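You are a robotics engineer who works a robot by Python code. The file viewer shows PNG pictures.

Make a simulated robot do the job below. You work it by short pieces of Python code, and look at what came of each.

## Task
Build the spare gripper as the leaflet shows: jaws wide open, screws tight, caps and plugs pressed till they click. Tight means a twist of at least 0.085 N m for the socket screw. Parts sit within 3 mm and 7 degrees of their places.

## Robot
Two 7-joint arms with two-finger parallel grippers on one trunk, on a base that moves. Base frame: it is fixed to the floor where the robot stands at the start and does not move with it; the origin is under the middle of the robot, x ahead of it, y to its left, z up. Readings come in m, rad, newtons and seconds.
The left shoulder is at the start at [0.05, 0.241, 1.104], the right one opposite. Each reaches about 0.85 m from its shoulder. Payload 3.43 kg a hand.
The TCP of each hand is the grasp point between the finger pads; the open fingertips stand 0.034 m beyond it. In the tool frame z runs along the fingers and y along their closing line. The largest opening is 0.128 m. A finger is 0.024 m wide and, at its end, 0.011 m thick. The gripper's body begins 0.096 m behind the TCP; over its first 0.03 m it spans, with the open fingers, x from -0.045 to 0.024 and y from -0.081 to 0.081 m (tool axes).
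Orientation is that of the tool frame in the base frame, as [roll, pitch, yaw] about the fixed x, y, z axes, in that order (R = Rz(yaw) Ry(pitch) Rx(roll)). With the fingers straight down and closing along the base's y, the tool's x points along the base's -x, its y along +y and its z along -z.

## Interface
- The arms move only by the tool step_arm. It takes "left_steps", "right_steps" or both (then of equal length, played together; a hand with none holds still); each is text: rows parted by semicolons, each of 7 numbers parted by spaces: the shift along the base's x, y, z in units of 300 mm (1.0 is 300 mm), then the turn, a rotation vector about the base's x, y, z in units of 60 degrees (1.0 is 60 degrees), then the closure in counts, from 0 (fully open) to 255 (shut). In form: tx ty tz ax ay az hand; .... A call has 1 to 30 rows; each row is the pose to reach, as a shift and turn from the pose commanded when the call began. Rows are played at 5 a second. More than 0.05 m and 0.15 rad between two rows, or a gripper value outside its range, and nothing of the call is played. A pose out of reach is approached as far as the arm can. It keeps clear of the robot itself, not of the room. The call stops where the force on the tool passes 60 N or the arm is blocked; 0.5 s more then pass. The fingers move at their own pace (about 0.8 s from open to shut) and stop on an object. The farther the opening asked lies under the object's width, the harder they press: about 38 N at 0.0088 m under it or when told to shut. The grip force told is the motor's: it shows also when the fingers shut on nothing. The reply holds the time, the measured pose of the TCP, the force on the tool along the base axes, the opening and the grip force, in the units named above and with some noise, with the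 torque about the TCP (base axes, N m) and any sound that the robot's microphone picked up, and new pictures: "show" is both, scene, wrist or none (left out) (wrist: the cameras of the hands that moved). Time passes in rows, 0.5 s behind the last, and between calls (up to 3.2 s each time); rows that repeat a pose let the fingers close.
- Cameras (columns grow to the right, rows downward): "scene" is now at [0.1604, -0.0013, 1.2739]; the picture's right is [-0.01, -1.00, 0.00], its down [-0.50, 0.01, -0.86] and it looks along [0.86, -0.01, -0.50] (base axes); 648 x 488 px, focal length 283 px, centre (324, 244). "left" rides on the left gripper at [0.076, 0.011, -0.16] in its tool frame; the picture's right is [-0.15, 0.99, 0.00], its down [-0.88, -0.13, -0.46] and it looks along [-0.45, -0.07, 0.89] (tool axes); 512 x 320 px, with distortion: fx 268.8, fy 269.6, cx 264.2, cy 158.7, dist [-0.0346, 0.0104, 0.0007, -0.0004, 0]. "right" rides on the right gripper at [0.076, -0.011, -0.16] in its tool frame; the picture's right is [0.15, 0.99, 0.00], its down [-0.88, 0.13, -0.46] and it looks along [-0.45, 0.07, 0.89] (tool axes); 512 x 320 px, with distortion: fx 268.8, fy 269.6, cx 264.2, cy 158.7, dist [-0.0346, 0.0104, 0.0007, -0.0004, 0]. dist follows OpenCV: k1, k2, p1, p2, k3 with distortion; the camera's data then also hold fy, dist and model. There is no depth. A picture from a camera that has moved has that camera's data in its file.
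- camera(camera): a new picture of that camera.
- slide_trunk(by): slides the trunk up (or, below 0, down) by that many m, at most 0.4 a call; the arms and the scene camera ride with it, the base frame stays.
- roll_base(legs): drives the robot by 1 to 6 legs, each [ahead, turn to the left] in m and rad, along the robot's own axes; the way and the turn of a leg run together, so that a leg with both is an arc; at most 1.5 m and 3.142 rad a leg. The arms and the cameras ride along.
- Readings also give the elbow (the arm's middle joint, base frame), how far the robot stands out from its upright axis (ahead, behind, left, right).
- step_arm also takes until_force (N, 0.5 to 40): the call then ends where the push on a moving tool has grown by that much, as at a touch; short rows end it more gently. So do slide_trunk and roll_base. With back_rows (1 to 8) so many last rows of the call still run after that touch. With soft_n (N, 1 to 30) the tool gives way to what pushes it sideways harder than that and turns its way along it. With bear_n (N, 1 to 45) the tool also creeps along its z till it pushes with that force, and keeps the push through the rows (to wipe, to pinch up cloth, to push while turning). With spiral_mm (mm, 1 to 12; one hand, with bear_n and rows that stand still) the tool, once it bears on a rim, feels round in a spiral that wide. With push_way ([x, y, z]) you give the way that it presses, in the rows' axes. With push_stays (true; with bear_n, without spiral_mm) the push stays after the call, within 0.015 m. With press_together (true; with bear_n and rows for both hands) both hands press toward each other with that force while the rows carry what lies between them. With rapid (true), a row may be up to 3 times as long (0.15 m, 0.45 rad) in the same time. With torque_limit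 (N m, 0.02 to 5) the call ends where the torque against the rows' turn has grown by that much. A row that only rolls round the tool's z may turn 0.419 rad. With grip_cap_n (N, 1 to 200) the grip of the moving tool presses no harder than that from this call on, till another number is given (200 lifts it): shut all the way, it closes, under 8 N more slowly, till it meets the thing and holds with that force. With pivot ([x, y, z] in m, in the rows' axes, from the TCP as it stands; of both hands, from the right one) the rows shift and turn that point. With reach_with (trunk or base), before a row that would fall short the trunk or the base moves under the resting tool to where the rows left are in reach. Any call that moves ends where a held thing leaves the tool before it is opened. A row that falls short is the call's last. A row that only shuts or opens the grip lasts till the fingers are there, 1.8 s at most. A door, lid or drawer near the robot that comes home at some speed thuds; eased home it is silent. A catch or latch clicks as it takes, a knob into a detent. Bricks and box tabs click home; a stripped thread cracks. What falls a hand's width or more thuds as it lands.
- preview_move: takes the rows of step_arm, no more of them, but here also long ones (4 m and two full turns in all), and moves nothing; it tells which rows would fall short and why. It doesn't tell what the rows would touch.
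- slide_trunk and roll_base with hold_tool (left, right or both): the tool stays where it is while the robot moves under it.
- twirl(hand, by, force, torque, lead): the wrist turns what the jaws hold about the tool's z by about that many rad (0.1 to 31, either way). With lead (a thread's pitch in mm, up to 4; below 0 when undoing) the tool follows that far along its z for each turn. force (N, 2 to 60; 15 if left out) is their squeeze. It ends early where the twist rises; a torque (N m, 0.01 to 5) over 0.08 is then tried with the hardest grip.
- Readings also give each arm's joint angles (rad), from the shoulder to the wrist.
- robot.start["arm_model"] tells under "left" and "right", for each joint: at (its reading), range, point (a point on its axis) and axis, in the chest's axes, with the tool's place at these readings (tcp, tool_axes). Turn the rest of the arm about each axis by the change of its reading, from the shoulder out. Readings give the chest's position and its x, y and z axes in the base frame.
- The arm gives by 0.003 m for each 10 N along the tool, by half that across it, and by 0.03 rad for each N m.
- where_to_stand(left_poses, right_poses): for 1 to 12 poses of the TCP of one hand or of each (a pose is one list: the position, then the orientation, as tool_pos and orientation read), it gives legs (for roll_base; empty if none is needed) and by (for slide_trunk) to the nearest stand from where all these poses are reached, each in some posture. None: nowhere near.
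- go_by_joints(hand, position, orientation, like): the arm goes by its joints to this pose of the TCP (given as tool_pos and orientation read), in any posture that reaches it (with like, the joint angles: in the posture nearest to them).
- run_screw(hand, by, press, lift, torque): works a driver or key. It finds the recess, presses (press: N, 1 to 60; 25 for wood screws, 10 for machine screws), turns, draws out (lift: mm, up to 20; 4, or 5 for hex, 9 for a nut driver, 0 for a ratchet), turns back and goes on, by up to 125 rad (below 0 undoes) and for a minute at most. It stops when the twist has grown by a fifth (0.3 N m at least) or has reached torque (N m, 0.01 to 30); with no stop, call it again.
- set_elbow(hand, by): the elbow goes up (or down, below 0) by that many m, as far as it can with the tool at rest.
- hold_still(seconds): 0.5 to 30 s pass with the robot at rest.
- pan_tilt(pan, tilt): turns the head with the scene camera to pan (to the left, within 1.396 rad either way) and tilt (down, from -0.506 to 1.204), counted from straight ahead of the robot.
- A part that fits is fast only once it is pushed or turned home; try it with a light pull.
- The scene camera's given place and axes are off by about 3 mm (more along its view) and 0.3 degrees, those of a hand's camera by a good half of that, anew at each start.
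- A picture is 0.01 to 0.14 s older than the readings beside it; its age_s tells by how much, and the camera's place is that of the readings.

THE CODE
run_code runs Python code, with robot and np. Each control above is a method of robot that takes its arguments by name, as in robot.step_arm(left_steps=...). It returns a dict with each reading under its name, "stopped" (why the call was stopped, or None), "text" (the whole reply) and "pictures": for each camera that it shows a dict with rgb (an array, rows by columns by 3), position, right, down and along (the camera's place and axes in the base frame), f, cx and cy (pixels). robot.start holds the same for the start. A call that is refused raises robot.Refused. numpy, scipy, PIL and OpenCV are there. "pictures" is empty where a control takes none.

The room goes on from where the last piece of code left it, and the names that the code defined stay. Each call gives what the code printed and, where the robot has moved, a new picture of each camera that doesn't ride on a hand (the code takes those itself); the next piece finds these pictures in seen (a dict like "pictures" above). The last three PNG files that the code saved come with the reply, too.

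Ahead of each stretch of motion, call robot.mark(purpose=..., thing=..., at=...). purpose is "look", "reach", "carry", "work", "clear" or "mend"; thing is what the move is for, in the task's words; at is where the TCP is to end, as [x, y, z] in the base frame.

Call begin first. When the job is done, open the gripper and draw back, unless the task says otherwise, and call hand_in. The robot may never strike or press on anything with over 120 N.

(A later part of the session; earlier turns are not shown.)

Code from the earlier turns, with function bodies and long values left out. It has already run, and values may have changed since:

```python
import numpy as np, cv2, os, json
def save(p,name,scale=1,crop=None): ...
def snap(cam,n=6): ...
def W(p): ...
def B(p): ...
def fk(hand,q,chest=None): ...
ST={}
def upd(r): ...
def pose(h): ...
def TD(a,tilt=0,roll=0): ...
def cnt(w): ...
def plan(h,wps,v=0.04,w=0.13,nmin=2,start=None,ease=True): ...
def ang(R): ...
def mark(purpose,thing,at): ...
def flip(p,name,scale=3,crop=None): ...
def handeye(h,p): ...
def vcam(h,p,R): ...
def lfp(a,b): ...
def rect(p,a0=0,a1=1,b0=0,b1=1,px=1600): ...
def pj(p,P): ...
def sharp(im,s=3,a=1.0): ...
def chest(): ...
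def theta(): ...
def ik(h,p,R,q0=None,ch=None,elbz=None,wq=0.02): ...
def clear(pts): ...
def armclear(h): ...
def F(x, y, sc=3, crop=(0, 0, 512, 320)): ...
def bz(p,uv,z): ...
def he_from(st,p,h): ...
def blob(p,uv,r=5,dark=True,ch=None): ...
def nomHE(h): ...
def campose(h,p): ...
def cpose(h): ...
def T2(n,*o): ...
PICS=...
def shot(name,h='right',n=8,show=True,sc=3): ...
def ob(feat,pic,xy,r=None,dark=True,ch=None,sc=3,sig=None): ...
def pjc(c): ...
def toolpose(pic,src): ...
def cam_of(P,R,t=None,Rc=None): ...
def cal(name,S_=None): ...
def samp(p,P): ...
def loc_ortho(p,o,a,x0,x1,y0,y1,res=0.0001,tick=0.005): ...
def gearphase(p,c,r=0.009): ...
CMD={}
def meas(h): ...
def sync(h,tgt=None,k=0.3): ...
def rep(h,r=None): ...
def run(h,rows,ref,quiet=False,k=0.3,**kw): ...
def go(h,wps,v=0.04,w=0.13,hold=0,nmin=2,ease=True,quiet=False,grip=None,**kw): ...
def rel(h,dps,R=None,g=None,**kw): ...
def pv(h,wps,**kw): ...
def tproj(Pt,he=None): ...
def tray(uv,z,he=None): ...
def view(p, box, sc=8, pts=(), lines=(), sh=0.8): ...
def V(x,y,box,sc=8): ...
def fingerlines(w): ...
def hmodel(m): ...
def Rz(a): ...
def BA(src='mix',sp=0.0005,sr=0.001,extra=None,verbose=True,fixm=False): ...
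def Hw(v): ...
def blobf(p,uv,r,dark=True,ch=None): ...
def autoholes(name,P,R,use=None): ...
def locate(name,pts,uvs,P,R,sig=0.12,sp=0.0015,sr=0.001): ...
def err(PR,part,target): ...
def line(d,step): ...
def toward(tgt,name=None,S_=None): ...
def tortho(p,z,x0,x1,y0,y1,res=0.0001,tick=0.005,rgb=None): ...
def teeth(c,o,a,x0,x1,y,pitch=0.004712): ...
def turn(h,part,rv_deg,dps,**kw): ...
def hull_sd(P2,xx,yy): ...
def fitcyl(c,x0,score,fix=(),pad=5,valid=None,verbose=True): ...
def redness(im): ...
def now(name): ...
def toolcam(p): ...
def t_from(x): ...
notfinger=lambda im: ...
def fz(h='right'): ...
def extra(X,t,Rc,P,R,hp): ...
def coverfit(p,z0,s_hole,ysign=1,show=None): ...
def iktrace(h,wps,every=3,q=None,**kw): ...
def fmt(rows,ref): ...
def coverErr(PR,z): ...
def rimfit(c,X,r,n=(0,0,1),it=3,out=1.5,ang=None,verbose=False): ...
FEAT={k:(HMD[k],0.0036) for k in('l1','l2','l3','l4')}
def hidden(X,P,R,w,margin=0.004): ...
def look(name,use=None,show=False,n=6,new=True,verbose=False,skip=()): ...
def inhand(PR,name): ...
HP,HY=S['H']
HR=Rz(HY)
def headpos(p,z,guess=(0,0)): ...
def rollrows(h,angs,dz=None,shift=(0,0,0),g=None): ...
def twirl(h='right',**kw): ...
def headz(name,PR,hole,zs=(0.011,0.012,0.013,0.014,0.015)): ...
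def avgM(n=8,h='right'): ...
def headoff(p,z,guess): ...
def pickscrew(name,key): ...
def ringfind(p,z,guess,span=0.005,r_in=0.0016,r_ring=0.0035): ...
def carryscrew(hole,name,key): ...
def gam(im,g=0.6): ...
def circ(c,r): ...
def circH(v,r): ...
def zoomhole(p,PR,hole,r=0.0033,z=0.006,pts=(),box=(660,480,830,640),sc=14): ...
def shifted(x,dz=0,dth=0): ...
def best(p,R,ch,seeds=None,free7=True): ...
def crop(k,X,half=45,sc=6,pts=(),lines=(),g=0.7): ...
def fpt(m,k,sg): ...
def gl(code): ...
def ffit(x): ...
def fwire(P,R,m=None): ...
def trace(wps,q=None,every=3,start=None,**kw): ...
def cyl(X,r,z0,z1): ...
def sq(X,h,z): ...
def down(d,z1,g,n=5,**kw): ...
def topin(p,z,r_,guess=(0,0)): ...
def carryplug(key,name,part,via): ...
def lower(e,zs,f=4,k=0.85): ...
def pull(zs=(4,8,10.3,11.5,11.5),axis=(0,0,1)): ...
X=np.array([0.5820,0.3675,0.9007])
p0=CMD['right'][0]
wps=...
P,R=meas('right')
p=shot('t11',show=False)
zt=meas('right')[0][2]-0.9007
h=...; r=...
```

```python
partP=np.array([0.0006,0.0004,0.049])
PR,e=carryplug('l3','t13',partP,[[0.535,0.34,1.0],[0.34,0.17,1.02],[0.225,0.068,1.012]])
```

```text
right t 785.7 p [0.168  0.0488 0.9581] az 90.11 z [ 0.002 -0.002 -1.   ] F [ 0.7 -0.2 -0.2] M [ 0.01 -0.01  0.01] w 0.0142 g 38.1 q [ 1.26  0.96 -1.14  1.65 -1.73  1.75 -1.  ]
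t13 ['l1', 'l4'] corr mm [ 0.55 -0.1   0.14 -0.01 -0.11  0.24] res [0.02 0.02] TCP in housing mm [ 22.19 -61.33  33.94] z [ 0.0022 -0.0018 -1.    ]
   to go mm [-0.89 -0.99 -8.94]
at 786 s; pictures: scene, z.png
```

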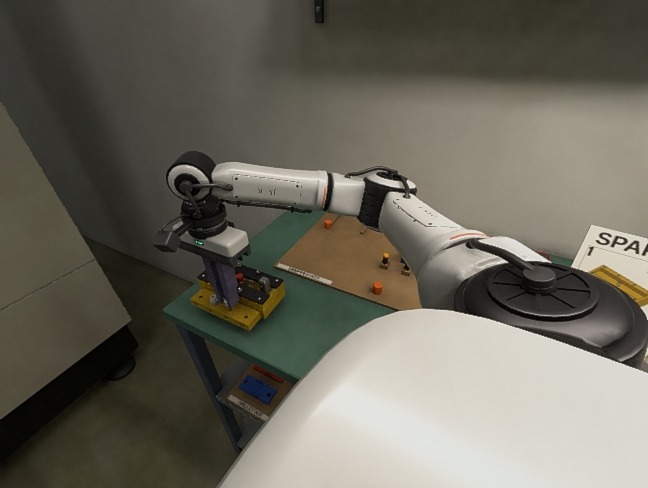

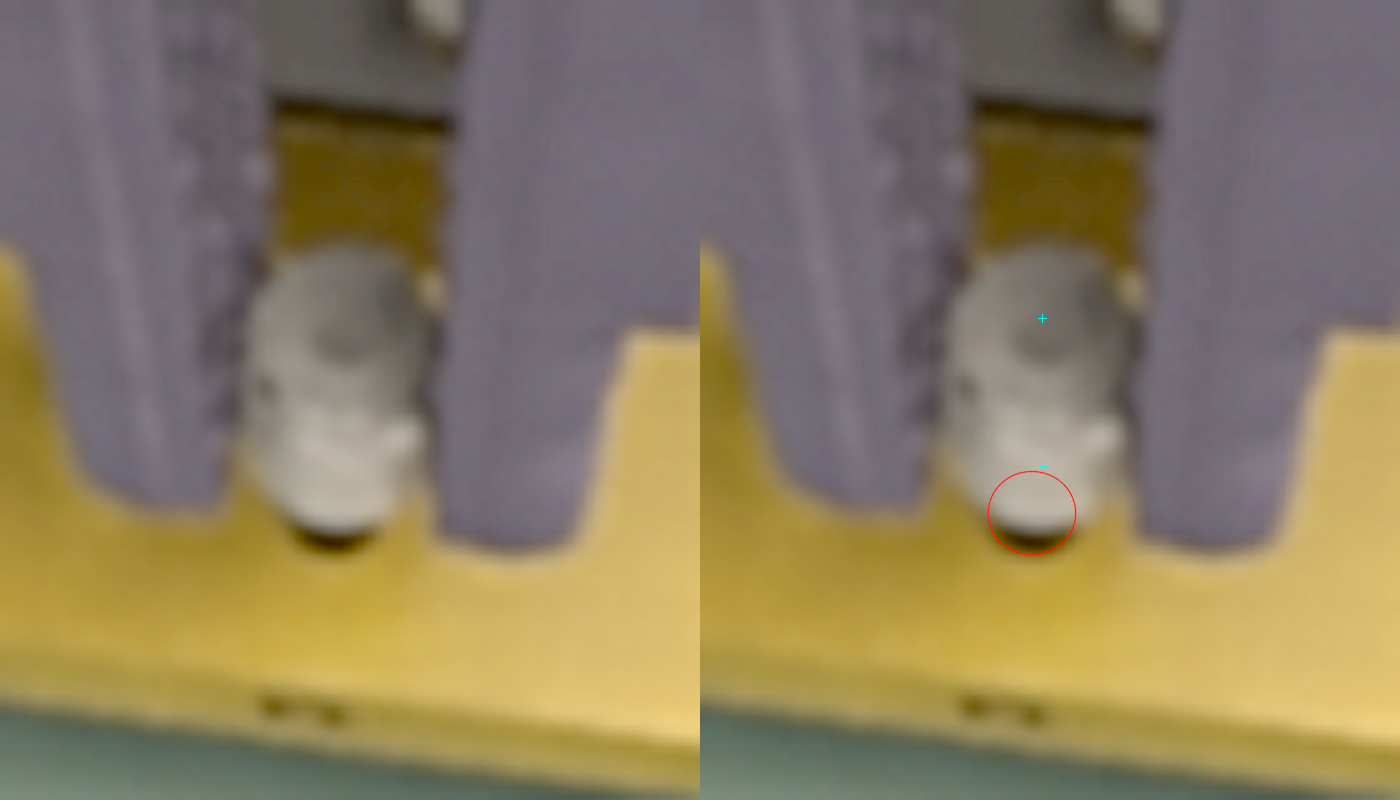

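```python
r=lower(e,[1,3,5,7,8.5,10,12,14,16,18,19.5],f=7,k=0.75)
PR=look('t14',skip=('l3',));e=err(PR,partP,FEAT['l3'][0])
save(zoomhole(t14,PR,FEAT['l3'][0],r=0.007,z=-0.024,pts=[partP,partP-[0,0,0.03]],box=(640,440,850,680),sc=10),'z.png')
```

```text
right t 788.1 p [0.1672 0.0476 0.9415] az 90.03 z [ 0.     0.001 -1.   ] F [-1.2  1.9  3.7] M [0.07 0.05 0.03] w 0.0142 g 38.3 q [ 1.23  0.96 -1.16  1.65 -1.76  1.71 -1.  ]
t14 ['l1', 'l4'] corr mm [ 0.72 -0.19 -0.81 -0.01 -0.31  0.62] res [0.07 0.06] TCP in housing mm [ 21.56 -62.59  16.4 ] z [ 0.0004  0.0009 -1.    ]
   to go mm [-0.18  0.15  8.6 ]
at 788 s; pictures: scene, z.png
```

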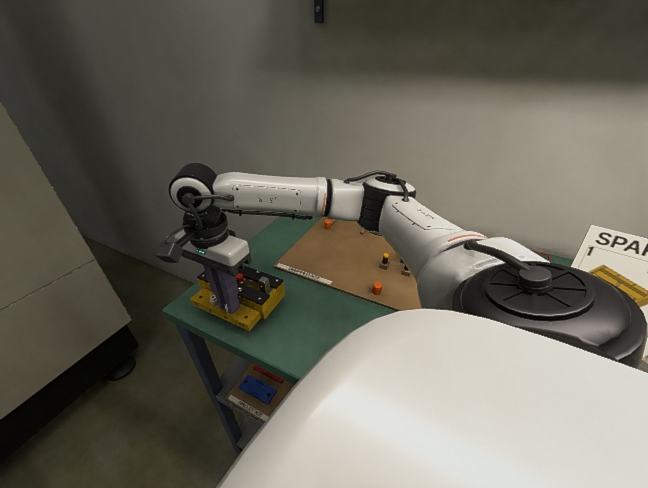

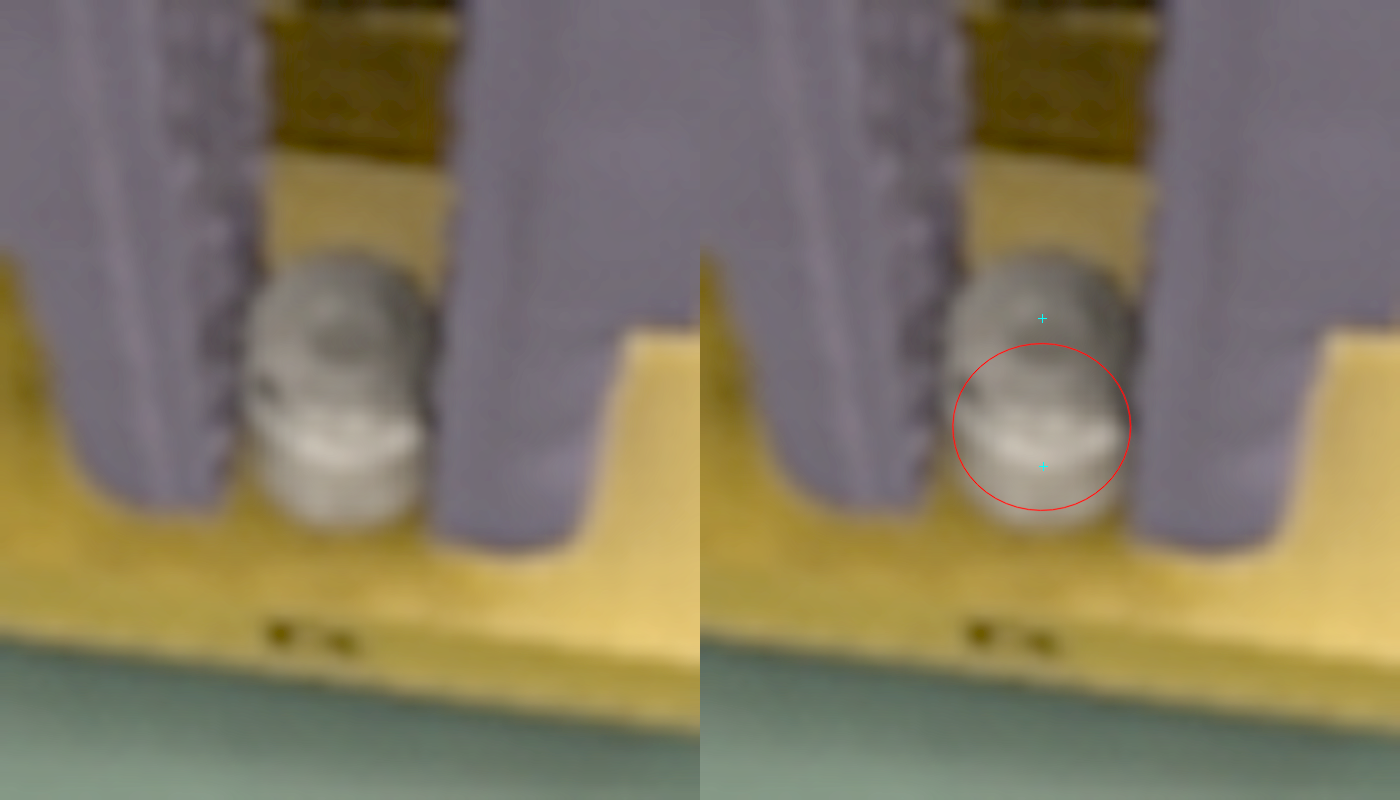

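```python
mark('work','white plug 2: press it in until it clicks',Hw([0.021,-0.063,0.015]))
r=rel('right',[[0,0,0]]*8,bear_n=25)
if 'snap' in r['text']: r=pull((5,10,13.5,15.5,15.5))
```

```text
right t 789.9 p [0.1675 0.048  0.9399] az 89.85 z [-0.006  0.002 -1.   ] F [ 1.1  5.8 25.3] M [ 0.04 -0.11 -0.04] w 0.0142 g 37.8 q [ 1.22  0.96 -1.16  1.64 -1.76  1.7  -1.  ]
   >> left_mean force: [0.12, -0.07, -0.09]
   >> right_mean force: [4.2, 3.11, 21.2]
   >> heard: snap
right t 791.0 p [0.1671 0.0475 0.9393] az 90.00 z [-0.002  0.    -1.   ] F [-2.5  3.7 -2.9] M [ 0.03  0.24 -0.02] w 0.0142 g 38.1 q [ 1.23  0.96 -1.16  1.65 -1.76  1.71 -1.  ]
   rose mm -0.59
at 791 s; pictures: scene
```

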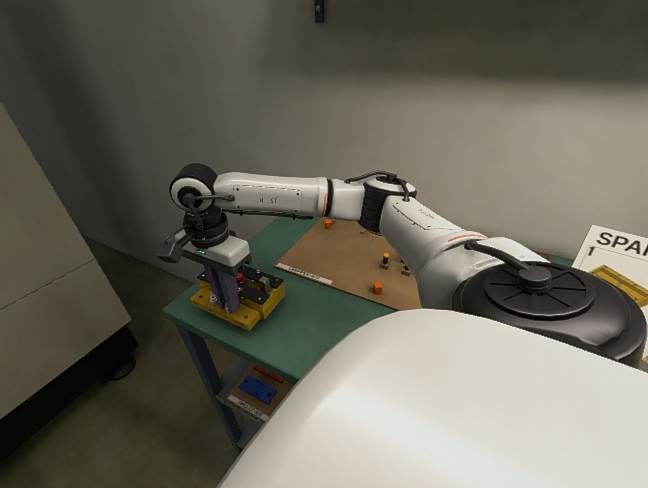

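```python
FEAT.pop('l3')
def brightc(c,X,r):
    """centroid of a bright round thing on the dark cover, in its plane"""
    g=np.arange(-1.7*r,1.7*r,r/12);x,y=np.meshgrid(g,g);X=np.array(X,float)
    for it in range(3):
        I=samp(c,X+np.stack([x,y,0*x],-1)).mean(-1);rr=np.hypot(x,y);bg=np.median(I[(rr>1.35*r)&(rr<1.7*r)]);top=np.percentile(I[rr<r],60)
        if top-bg<15: return None
        w=np.clip((I-bg)/(top-bg)*2-0.5,0,1)*(rr<1.45*r);X=X+[(w*x).sum()/w.sum(),(w*y).sum()/w.sum(),0]
    return X
cand={'sbl':([-0.028,0.031,0.011],0.0046),'sbr':([0.028,0.031,0.011],0.0046),'sfl':([-0.028,-0.031,0.011],0.0046),'sfr':([0.028,-0.031,0.011],0.0046),
'dbl':([-0.08,0.031,0.006],0.0024),'dbr':([0.08,0.031,0.006],0.0024),'dfl':([-0.08,-0.031,0.006],0.0024),'dfr':([0.08,-0.031,0.006],0.0024)}
PICS['s20'][1].pop('fit',None)
FE0=dict(FEAT);FEAT.update({'l2':(np.array([-0.021,-0.063,-0.024]),0.0037),'l3':(np.array([0.021,-0.063,-0.024]),0.0037)})
PICS['s20'][1]['meas']=campose('right',PICS['s20'][0]);look('s20',new=False);FEAT.clear();FEAT.update(FE0)
since={'sbl':0,'sbr':608,'sfl':751,'sfr':474}
rays={k:[] for k in cand}
for nm in ['q0','q2b','q5b','q6b','s4','s5','s14','s15','s20','t6','t7','t8','t13','t14']:
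    p,st=PICS[nm]
    if 'fit' not in st: continue
    P,R=st['fit'];c=dict(cam_of(P,R),rgb=p['rgb'])
    for k,(v,r_) in cand.items():
        X=Hw(v);uv=pj(c,W(X))[0]
        if st['t']<since.get(k,0) or not(10<uv[0]<502 and 10<uv[1]<310) or hidden(X,P,R,st['right_width'],0.005): continue
        Y=brightc(c,X,r_)
        if Y is not None: rays[k].append((nm,HR.T@(B(c['position'])-HP),HR.T@(Y-HP)))
for k,L in rays.items():
    A=np.zeros((3,3));b=np.zeros(3)
    for nm,o,y in L: u=(y-o)/np.linalg.norm(y-o);M=np.eye(3)-np.outer(u,u);A+=M;b+=M@o
    print(k,[(nm,np.round(y[:2]*1e3,1).tolist()) for nm,o,y in L],'\n    tri',np.round(np.linalg.solve(A,b)*1e3,2) if len(L)>1 else None)
```

```text
s20 ['l1', 'l2'] corr mm [-0.11 -0.08 -0.2   0.    0.01  0.18] res [0.05 0.05] TCP in housing mm [-27.1  -31.    41.01] z [-0.0106 -0.0012 -0.9999]
sbl [('q5b', [-27.8, 31.2]), ('q6b', [-27.7, 31.3]), ('s4', [-28.0, 30.3]), ('s5', [-27.9, 30.4])] 
    tri [-28.6   31.11   8.92]
sbr [] 
    tri None
sfl [('s20', [-27.4, -31.1])] 
    tri None
sfr [('s4', [27.7, -31.4]), ('s5', [27.7, -31.4]), ('s14', [28.4, -31.2]), ('s15', [28.4, -31.2])] 
    tri [ 27.92 -31.59  12.33]
dbl [('q0', [-78.2, 31.3]), ('q2b', [-78.4, 31.3]), ('q5b', [-78.9, 31.1]), ('q6b', [-78.9, 31.2]), ('s4', [-78.1, 30.5]), ('s5', [-78.0, 30.5]), ('s20', [-77.7, 31.4])] 
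    tri [-78.04  30.84   6.58]
dbr [('q5b', [78.9, 31.3]), ('q6b', [79.2, 31.2]), ('s4', [77.7, 30.7]), ('s5', [77.8, 30.5]), ('s14', [78.9, 31.6]), ('s15', [79.0, 31.7])] 
    tri [78.46 31.01  6.37]
dfl [('q0', [-78.3, -31.0]), ('q2b', [-78.7, -31.1]), ('q5b', [-78.6, -31.8]), ('q6b', [-78.9, -31.8]), ('s4', [-78.0, -31.5]), ('s5', [-78.1, -31.5]), ('s14', [-78.3, -31.1]), ('s15', [-78.5, -30.7]), ('s20', [-77.7, -30.9]), ('t13', [-78.4, -30.6]), ('t14', [-78.3, -30.6])] 
    tri [-77.81 -31.36   7.11]
dfr [('q0', [78.4, -30.8]), ('q2b', [78.3, -30.7]), ('q5b', [79.0, -31.6]), ('q6b', [79.2, -31.7]), ('s14', [78.8, -30.7]), ('s15', [78.9, -30.6]), ('t6', [78.8, -30.6]), ('t7', [78.8, -30.6]), ('t8', [78.8, -30.7]), ('t13', [78.5, -30.6]), ('t14', [78.6, -30.5])] 
    tri [ 78.41 -31.14   6.96]
at 791 s; pictures: none, as the robot has not moved
```

```python
FEATB={'dbl':([-0.078,0.031,0.007],0.0024),'dbr':([0.0782,0.031,0.007],0.0024),'dfl':([-0.0779,-0.0311,0.007],0.0024),'dfr':([0.0783,-0.0311,0.007],0.0024),
'sbl':([-0.028,0.031,0.0105],0.0046),'sbr':([0.028,0.031,0.0105],0.0046),'sfl':([-0.028,-0.031,0.0105],0.0046),'sfr':([0.028,-0.031,0.0105],0.0046)}
def look(name,show=False,n=6,new=True,verbose=False,skip=(),sp=0.001):
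    if new: p=snap('right',n);PICS[name]=(p,dict(ST));globals()[name]=p;PICS[name][1]['meas']=meas('right')
    p=PICS[name][0];P,R=PICS[name][1].get('meas') or meas('right');P2,R2=P,R;w=PICS[name][1]['right_width']
    if show: flip(p,name+'.png',3)
    for it in range(2):
        c=dict(cam_of(P2,R2),rgb=p['rgb']);o={}
        for k,(v,r) in list(FEAT.items())+list(FEATB.items()):
            if k in skip: continue
            X=Hw(v);uv=pj(c,W(X))[0];br=k in FEATB
            if not(9<uv[0]<503 and 9<uv[1]<311) or hidden(X,P2,R2,w,r+0.001 if br else 0.0015): continue
            Y=brightc(c,X,r) if br else rimfit(c,X,r,verbose=verbose and it==1)
            if Y is not None and np.linalg.norm(Y-X)<(0.003 if it==0 else 0.0015): o[k]=(X,pj(c,W(Y))[0],(0.4 if k[0]=='s' else 0.25) if br else 0.12)
        if len(o)<2: print('too few marks',list(o));return P,R
        P2,R2,x,e=locate(name,[v[0] for v in o.values()],[v[1] for v in o.values()],P,R,sig=np.array([v[2] for v in o.values()]),sp=sp)
    PICS[name][1]['fit']=(P2,R2)
    print(name,list(o),'corr mm',np.round(x*1e3,2),'res',np.round(np.abs(e).max(1),2),'TCP in housing mm',np.round(HR.T@(P2-HP)*1e3,2),'z',np.round(R2[:,2],4))
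    return P2,R2
PR=look('t15')
mark('clear','white plug 2',CMD['right'][0]+[0,0,0.05])
r=rel('right',[[0,0,0]],g=cnt(0.024));sync('right')
X=np.array([0.4077,0.3674,0.907]);mark('reach','black plug 1',[X[0],X[1],0.92]);p0=CMD['right'][0]
wps=[(p0+[0.003,-0.002,0.04],TD(90)),([0.22,0.075,1.008],TD(90)),([0.31,0.2,1.012],TD(90)),([0.395,0.345,0.995],TD(90)),([X[0],X[1],0.972],TD(90)),([X[0],X[1],0.958],TD(90))]
r=go('right',wps,w=0.14,hold=1);print('elbow',B(ST['right_elbow']),clear(fk('right',ST['right_joint angles'],chest())[2]))
p=shot('t16');P,R=meas('right');h=topin(p,P[2]-0.9055,0.0068,(R.T@(X-P))[:2]);print(h,None if h is None else P+R@h)
```

```text
t15 ['l1', 'l4', 'dfl', 'dfr'] corr mm [ 0.57  0.38  0.52  0.07 -0.18  0.36] res [0.08 0.05 0.16 0.16] TCP in housing mm [ 21.26 -62.11  15.5 ] z [-0.0018  0.0004 -1.    ]
right t 792.6 p [0.1672 0.0476 0.9394] az 90.00 z [-0.002  0.    -1.   ] F [ 0.3 -0.1  0. ] M [0.01 0.01 0.02] w 0.024 g 0.1 q [ 1.23  0.96 -1.16  1.65 -1.76  1.71 -1.  ]
   >> left_mean force: [-0.08, 0.03, 0.02]
   >> right_mean force: [0.08, 0.3, -0.07]
right t 796.2 p [0.4084 0.366  0.9604] az 90.06 z [ 0.008 -0.004 -1.   ] F [-0.4 -0.3  0.3] M [-0.   -0.04  0.05] w 0.024 g 0.0 q [ 1.14  1.86 -1.28  1.52 -1.44  1.46 -1.96]
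elbow [0.6742 0.2364 1.2322] [0.137 0.137]
t16 cam-derived [0.4087 0.3657 0.9608] az 90.09 [ 0.0079 -0.0031 -1.    ]
[-0.0017  0.0007  0.0549] [0.4081 0.3675 0.9055]
at 796 s; pictures: scene, t16.png
```

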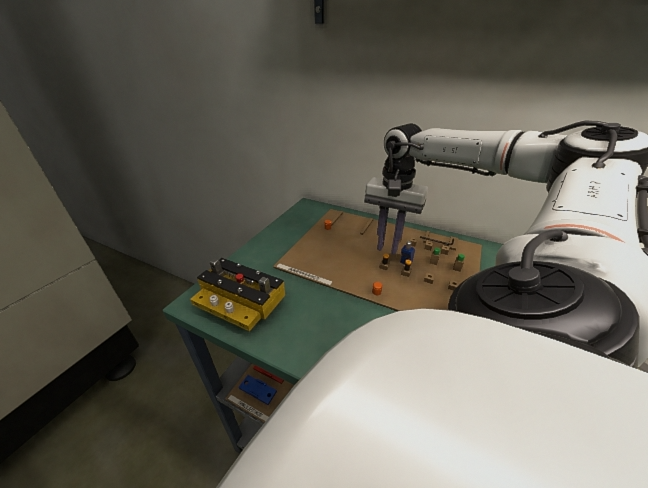

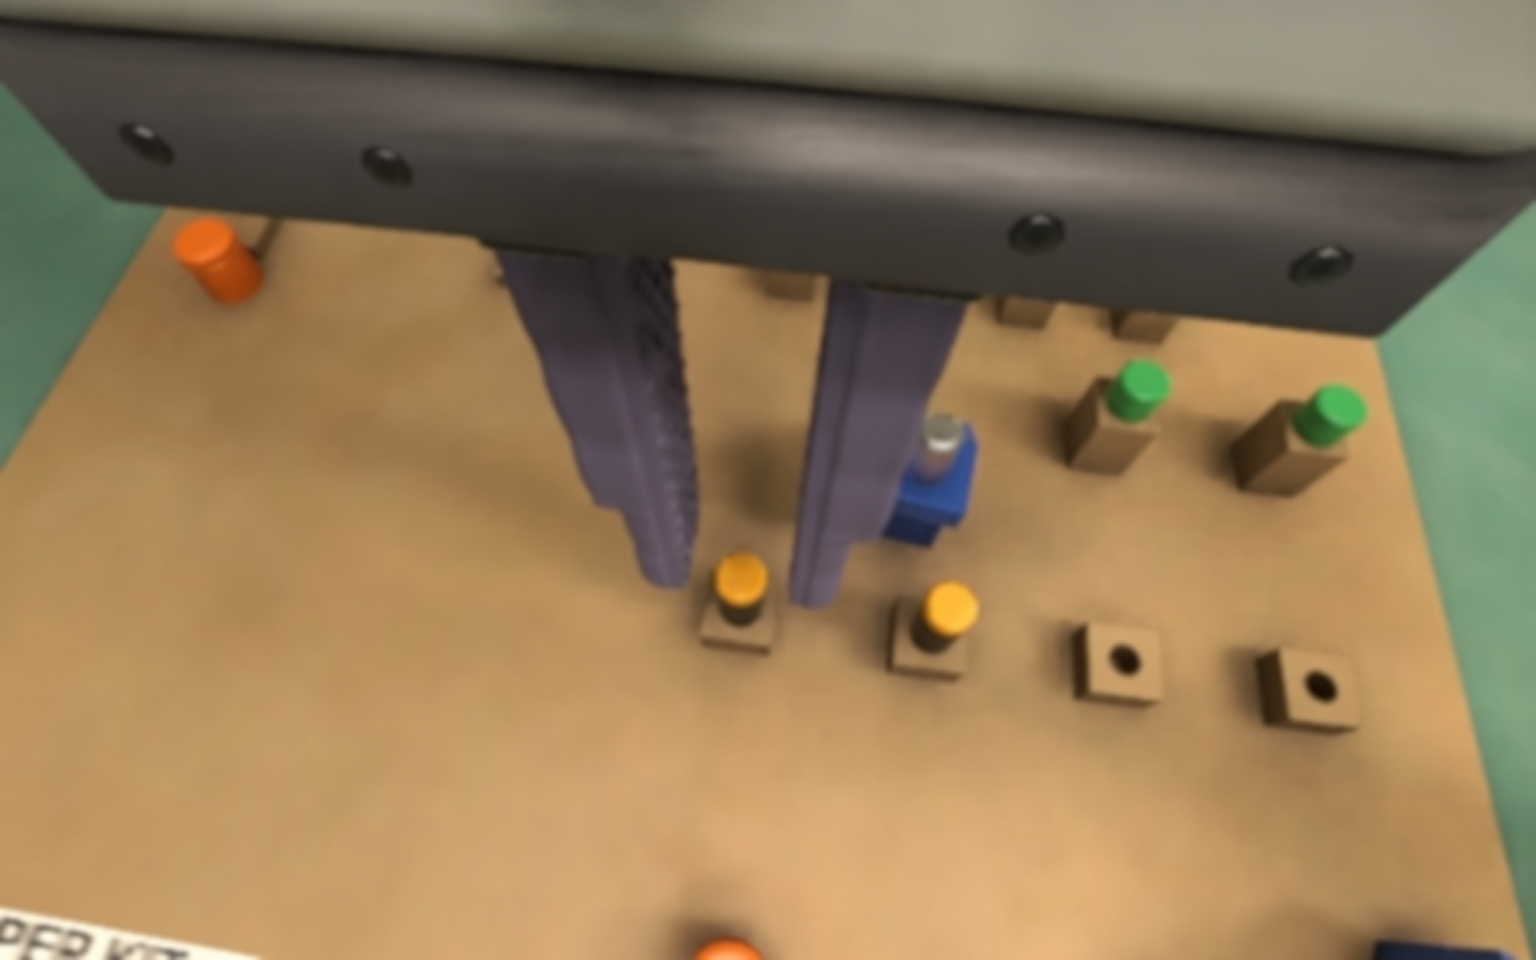

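```python
r=down([-0.0003,0.0013],0.920,cnt(0.023))
p=shot('t17',show=False);zt=meas('right')[0][2]-0.9055;h=topin(p,zt,0.0068);print(h)
if h is not None and abs(h[1])<0.0014 and abs(h[0])<0.003 and not r['stopped']:
    r=rel('right',[[0,0,0]],g=255)
    mark('carry','black plug 1 to the outer left hole of the ledge',Hw([-0.063,-0.063,0.015]))
    r=rel('right',[[0,0,z] for z in (0.003,0.010,0.021,0.031,0.036)])
a=shot('t18',show=False);print(topin(a,zt,0.0068))
save(np.hstack([gam(view(q,(620,400,880,680),sc=9,pts=[tproj([0,0,zt]),tproj([0,0,0.04]),tproj([0,0,0.05])])) for q in (p,a)]),'z.png')
sc_=snap('scene',8);uv=pj(sc_,W(meas('right')[0]+[0,0,-0.04]))[0].astype(int);save(gam(sharp(cv2.resize(sc_['rgb'][uv[1]-30:uv[1]+30,uv[0]-40:uv[0]+40],None,fx=12,fy=12,interpolation=cv2.INTER_CUBIC),14,0.8)),'z1.png')
```

```text
right t 797.5 p [0.4082 0.3658 0.9218] az 90.00 z [ 0.01  -0.006 -1.   ] F [-0.9  0.1  0.2] M [ 0.01 -0.01  0.01] w 0.0234 g 0.1 q [ 1.1   1.83 -1.37  1.51 -1.43  1.34 -1.96]
t17 cam-derived [0.4082 0.366  0.9219] az 89.96 [ 0.0099 -0.0065 -0.9999]
None
t18 cam-derived [0.4082 0.366  0.9219] az 89.96 [ 0.0099 -0.0065 -0.9999]
None
at 797 s; pictures: scene, z.png, z1.png
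```

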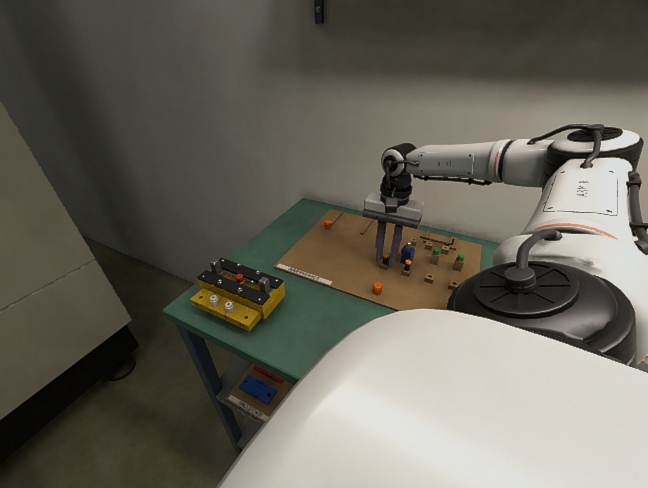

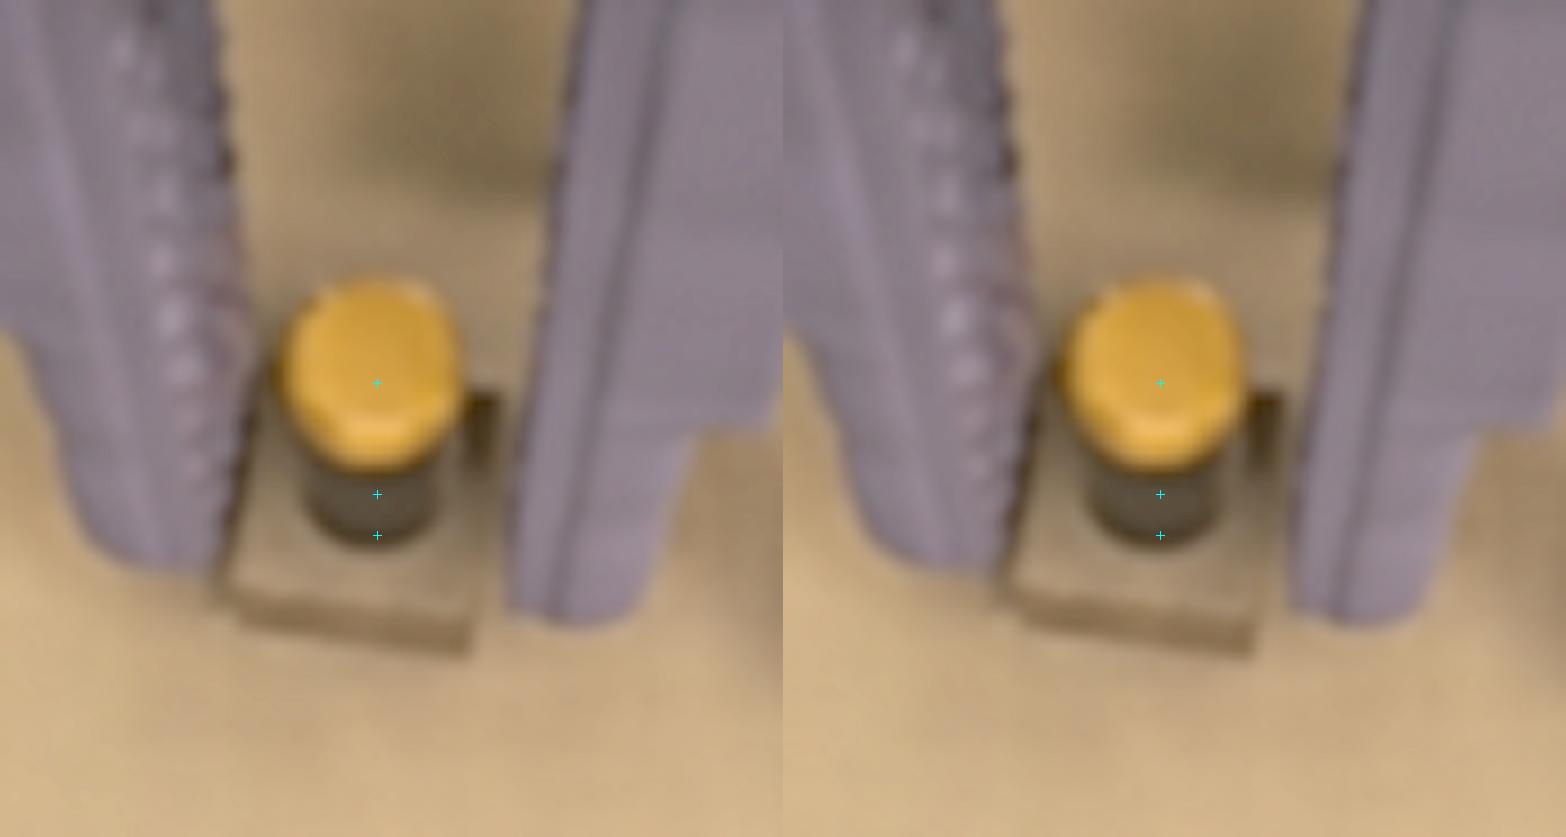

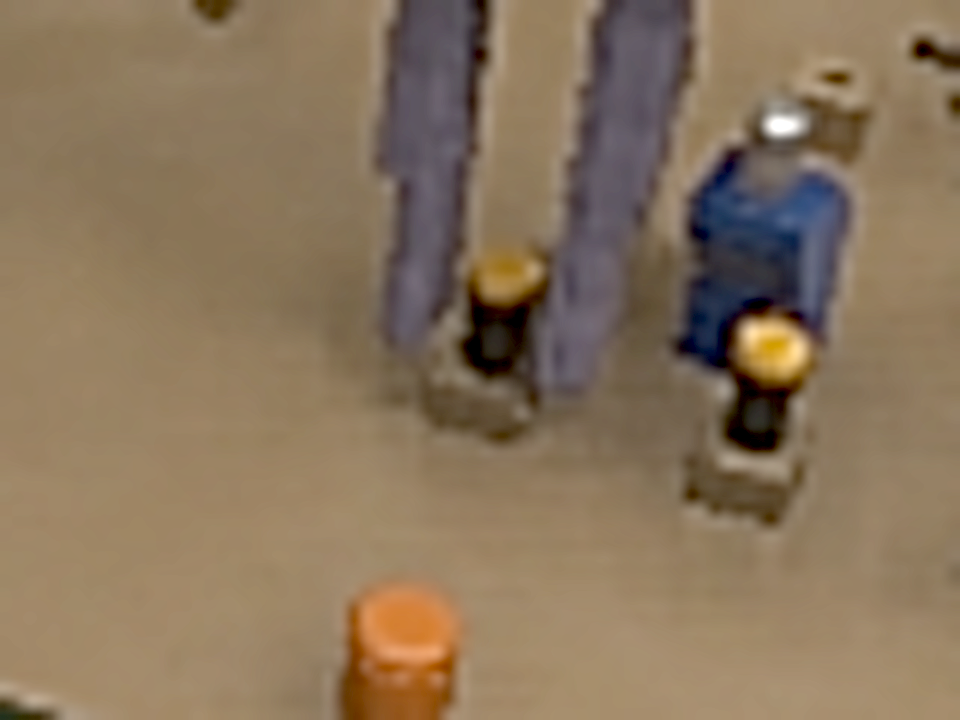

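```python
r=rel('right',[[0,0,0]],g=255)
p=shot('t18',show=False)
mark('carry','black plug 1 to the outer left hole of the ledge',Hw([-0.063,-0.063,0.015]))
r=rel('right',[[0,0,z] for z in (0.003,0.010,0.021,0.031,0.036)])
a=shot('t19',show=False)
def tcirc(c,r): return tproj(np.vstack([circ(c,r),circ(c,r)[:1]]))
L=[tcirc([-0.0009,0.0003,0.0148],0.0065),tcirc([-0.0009,0.0003,0.0408],0.0056),tcirc([-0.0009,0.0003,0.0508],0.003)]
save(np.hstack([gam(view(q,(660,440,830,660),sc=10,lines=l)) for q,l in ((p,L),(a,L),(a,[]))]),'z.png')
```

```text
right t 798.0 p [0.4071 0.3663 0.922 ] az 90.03 z [ 0.009 -0.006 -1.   ] F [-1.  -0.1  0.2] M [-0.02 -0.06  0.  ] w 0.0131 g 37.9 q [ 1.1   1.83 -1.37  1.5  -1.43  1.34 -1.96]
   >> left_mean force: [0.12, 0.07, 0.05]
   >> right_mean force: [-0.03, 0.14, -0.1]
t18 cam-derived [0.4071 0.3659 0.9219] az 90.02 [ 0.0088 -0.0061 -0.9999]
right t 799.5 p [0.4085 0.3683 0.9578] az 90.08 z [ 0.007 -0.004 -1.   ] F [-1.   0.7 -0.6] M [0.01 0.03 0.04] w 0.0131 g 38.2 q [ 1.14  1.85 -1.28  1.51 -1.44  1.46 -1.96]
t19 cam-derived [0.4082 0.369  0.9582] az 90.13 [ 0.0071 -0.0034 -1.    ]
at 799 s; pictures: scene, z.png
```

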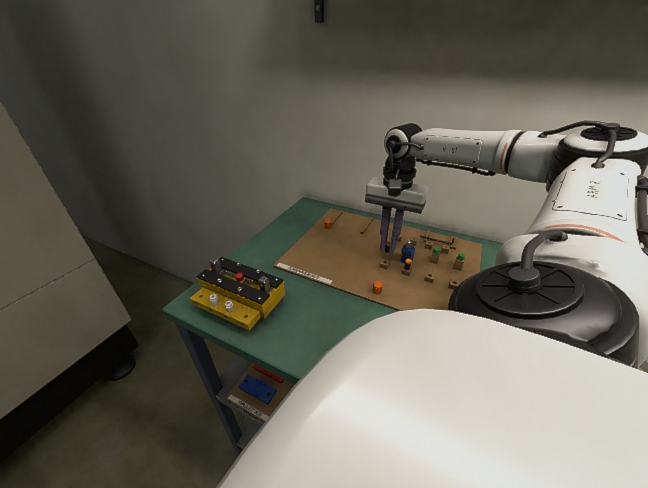

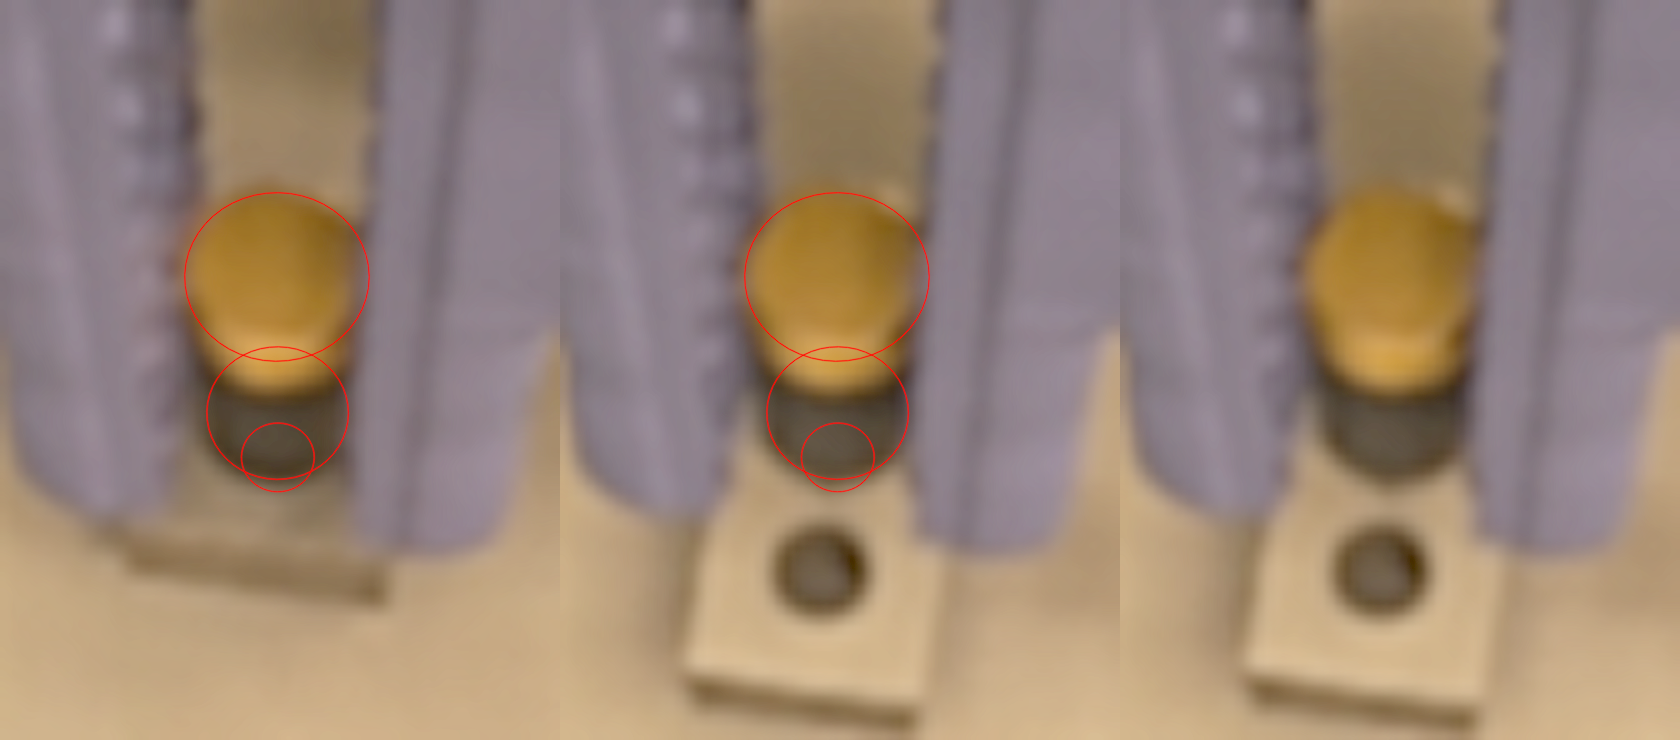

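```python
partP=np.array([-0.0007,0.0004,0.0505])
PR,e=carryplug('l1','t20',partP,[[0.385,0.335,0.995],[0.26,0.175,1.024],[0.14,0.07,1.018]])
```

```text
right t 803.3 p [0.0856 0.0447 0.9583] az 90.04 z [-0.001 -0.004 -1.   ] F [ 0.6  0.  -1. ] M [-0.01 -0.02  0.01] w 0.0131 g 38.0 q [ 1.36  0.72 -1.2   1.21 -1.8   1.73 -1.18]
t20 ['l4', 'dfr', 'sfr'] corr mm [-0.17  0.09  0.72 -0.02 -0.25  0.1 ] res [0.03 0.07 0.61] TCP in housing mm [-60.95 -64.92  34.7 ] z [-0.0006 -0.0039 -1.    ]
   to go mm [-1.63  1.41 -8.2 ]
at 803 s; pictures: scene, z.png
```

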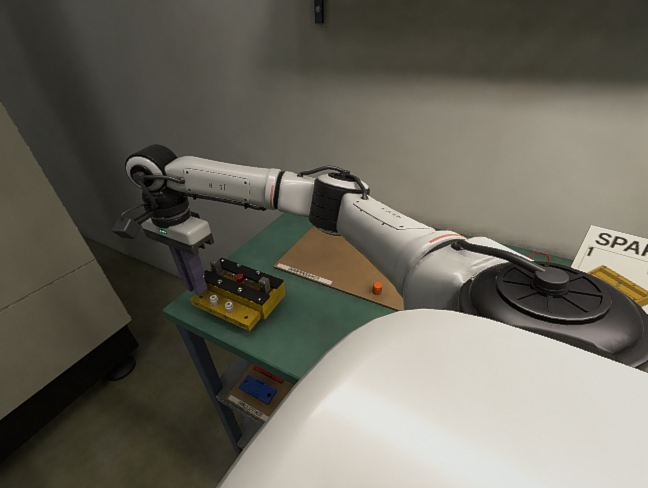

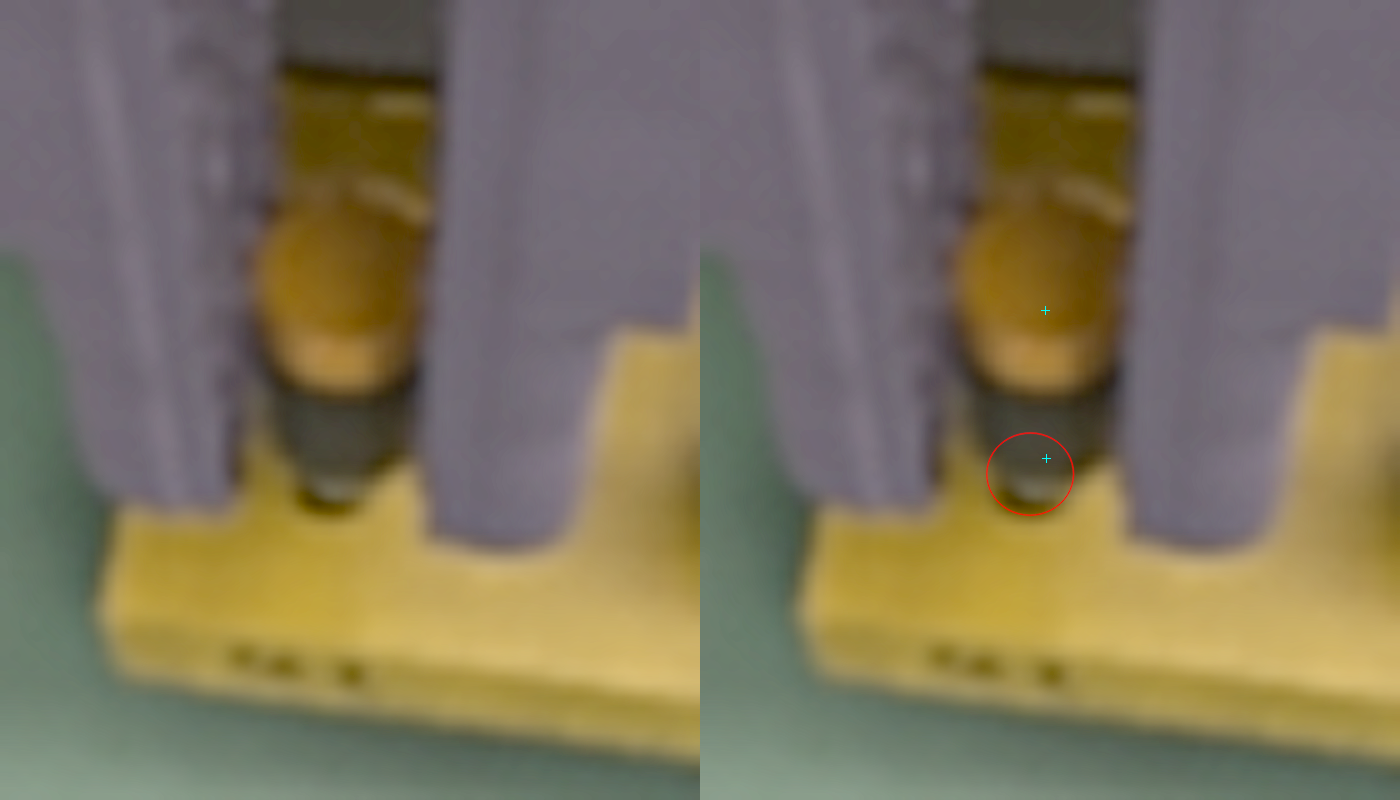

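```python
partP=np.array([-0.0003,0.0007,0.0505]);e=err(PR,partP,FEAT['l1'][0])
r=lower(e,[1,2.5,4.5,6.5,8,9.5,11.5,13.5,15.5,17.5,19],f=7,k=0.75)
PR=look('t21',skip=('l1',));e=err(PR,partP,FEAT['l1'][0])
save(zoomhole(t21,PR,FEAT['l1'][0],r=0.0056,z=-0.024,pts=[partP,partP-[0,0,0.036]],box=(640,440,850,680),sc=10),'z.png')
```

```text
to go mm [-1.33  1.81 -8.2 ]
right t 805.9 p [0.0827 0.0471 0.9415] az 89.96 z [-0.    -0.004 -1.   ] F [ 0.2 -0.9  2.6] M [-0.02 -0.01  0.02] w 0.0131 g 38.0 q [ 1.33  0.71 -1.21  1.19 -1.81  1.69 -1.19]
t21 ['l4', 'dfr', 'sfr'] corr mm [ 0.35 -0.83  0.33 -0.18 -0.42  0.29] res [0.07 0.29 0.55] TCP in housing mm [-63.31 -63.47  17.47] z [ 0.0001 -0.0045 -1.    ]
   to go mm [1.   0.4  9.03]
at 806 s; pictures: scene, z.png
```

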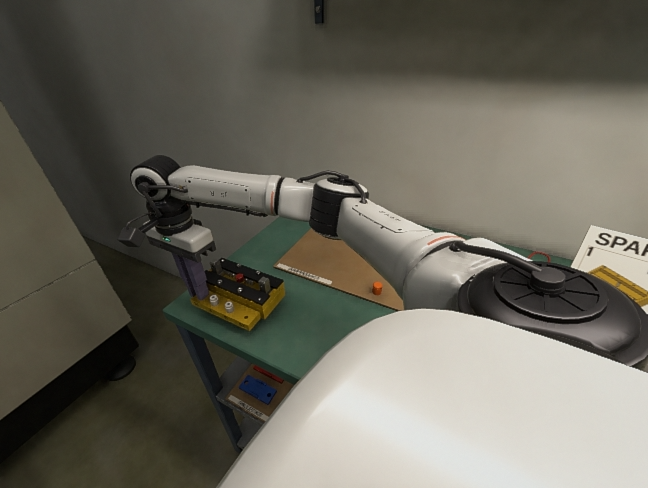

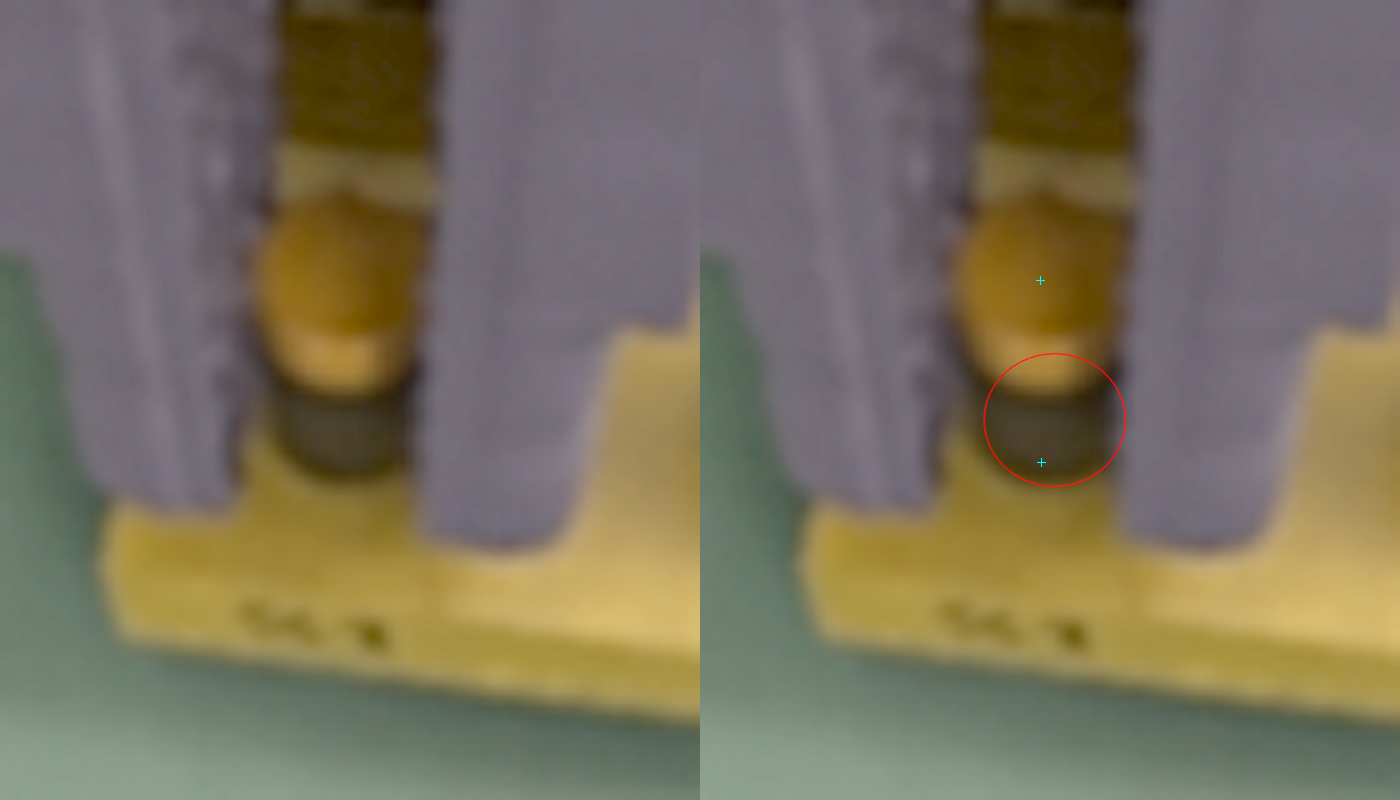

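```python
mark('work','black plug 1: press it in until it clicks',Hw([-0.063,-0.063,0.015]))
r=rel('right',[[0,0,0]]*8,bear_n=25)
if 'snap' in r['text']: r=pull((5,10,14,17,17))
PR=look('t22',skip=('l1',))
save(zoomhole(t22,PR,FEAT['l1'][0],r=0.0056,z=-0.024,pts=[partP,partP-[0,0,0.036]],box=(640,440,850,680),sc=10),'z.png')
```

```text
right t 807.6 p [0.0841 0.0461 0.9397] az 89.96 z [-0.004 -0.004 -1.   ] F [ 2.9  0.  25.4] M [-0.01 -0.22  0.01] w 0.0131 g 37.8 q [ 1.33  0.71 -1.21  1.19 -1.81  1.68 -1.2 ]
   >> left_mean force: [-0.05, 0.01, 0.05]
   >> right_mean force: [1.71, -1.52, 19.78]
   >> heard: snap
right t 808.7 p [0.0838 0.0459 0.94  ] az 90.01 z [-0.001 -0.005 -1.   ] F [-3.1 -1.  -4. ] M [-0.05  0.12 -0.01] w 0.0131 g 38.1 q [ 1.33  0.72 -1.21  1.21 -1.81  1.69 -1.19]
   rose mm 0.31
t22 ['l4', 'dfr', 'sfr'] corr mm [-0.51  0.13  0.27 -0.06 -0.26  0.24] res [0.03 0.16 0.45] TCP in housing mm [-63.04 -63.68  15.96] z [-0.0008 -0.0055 -1.    ]
at 809 s; pictures: scene, z.png
```

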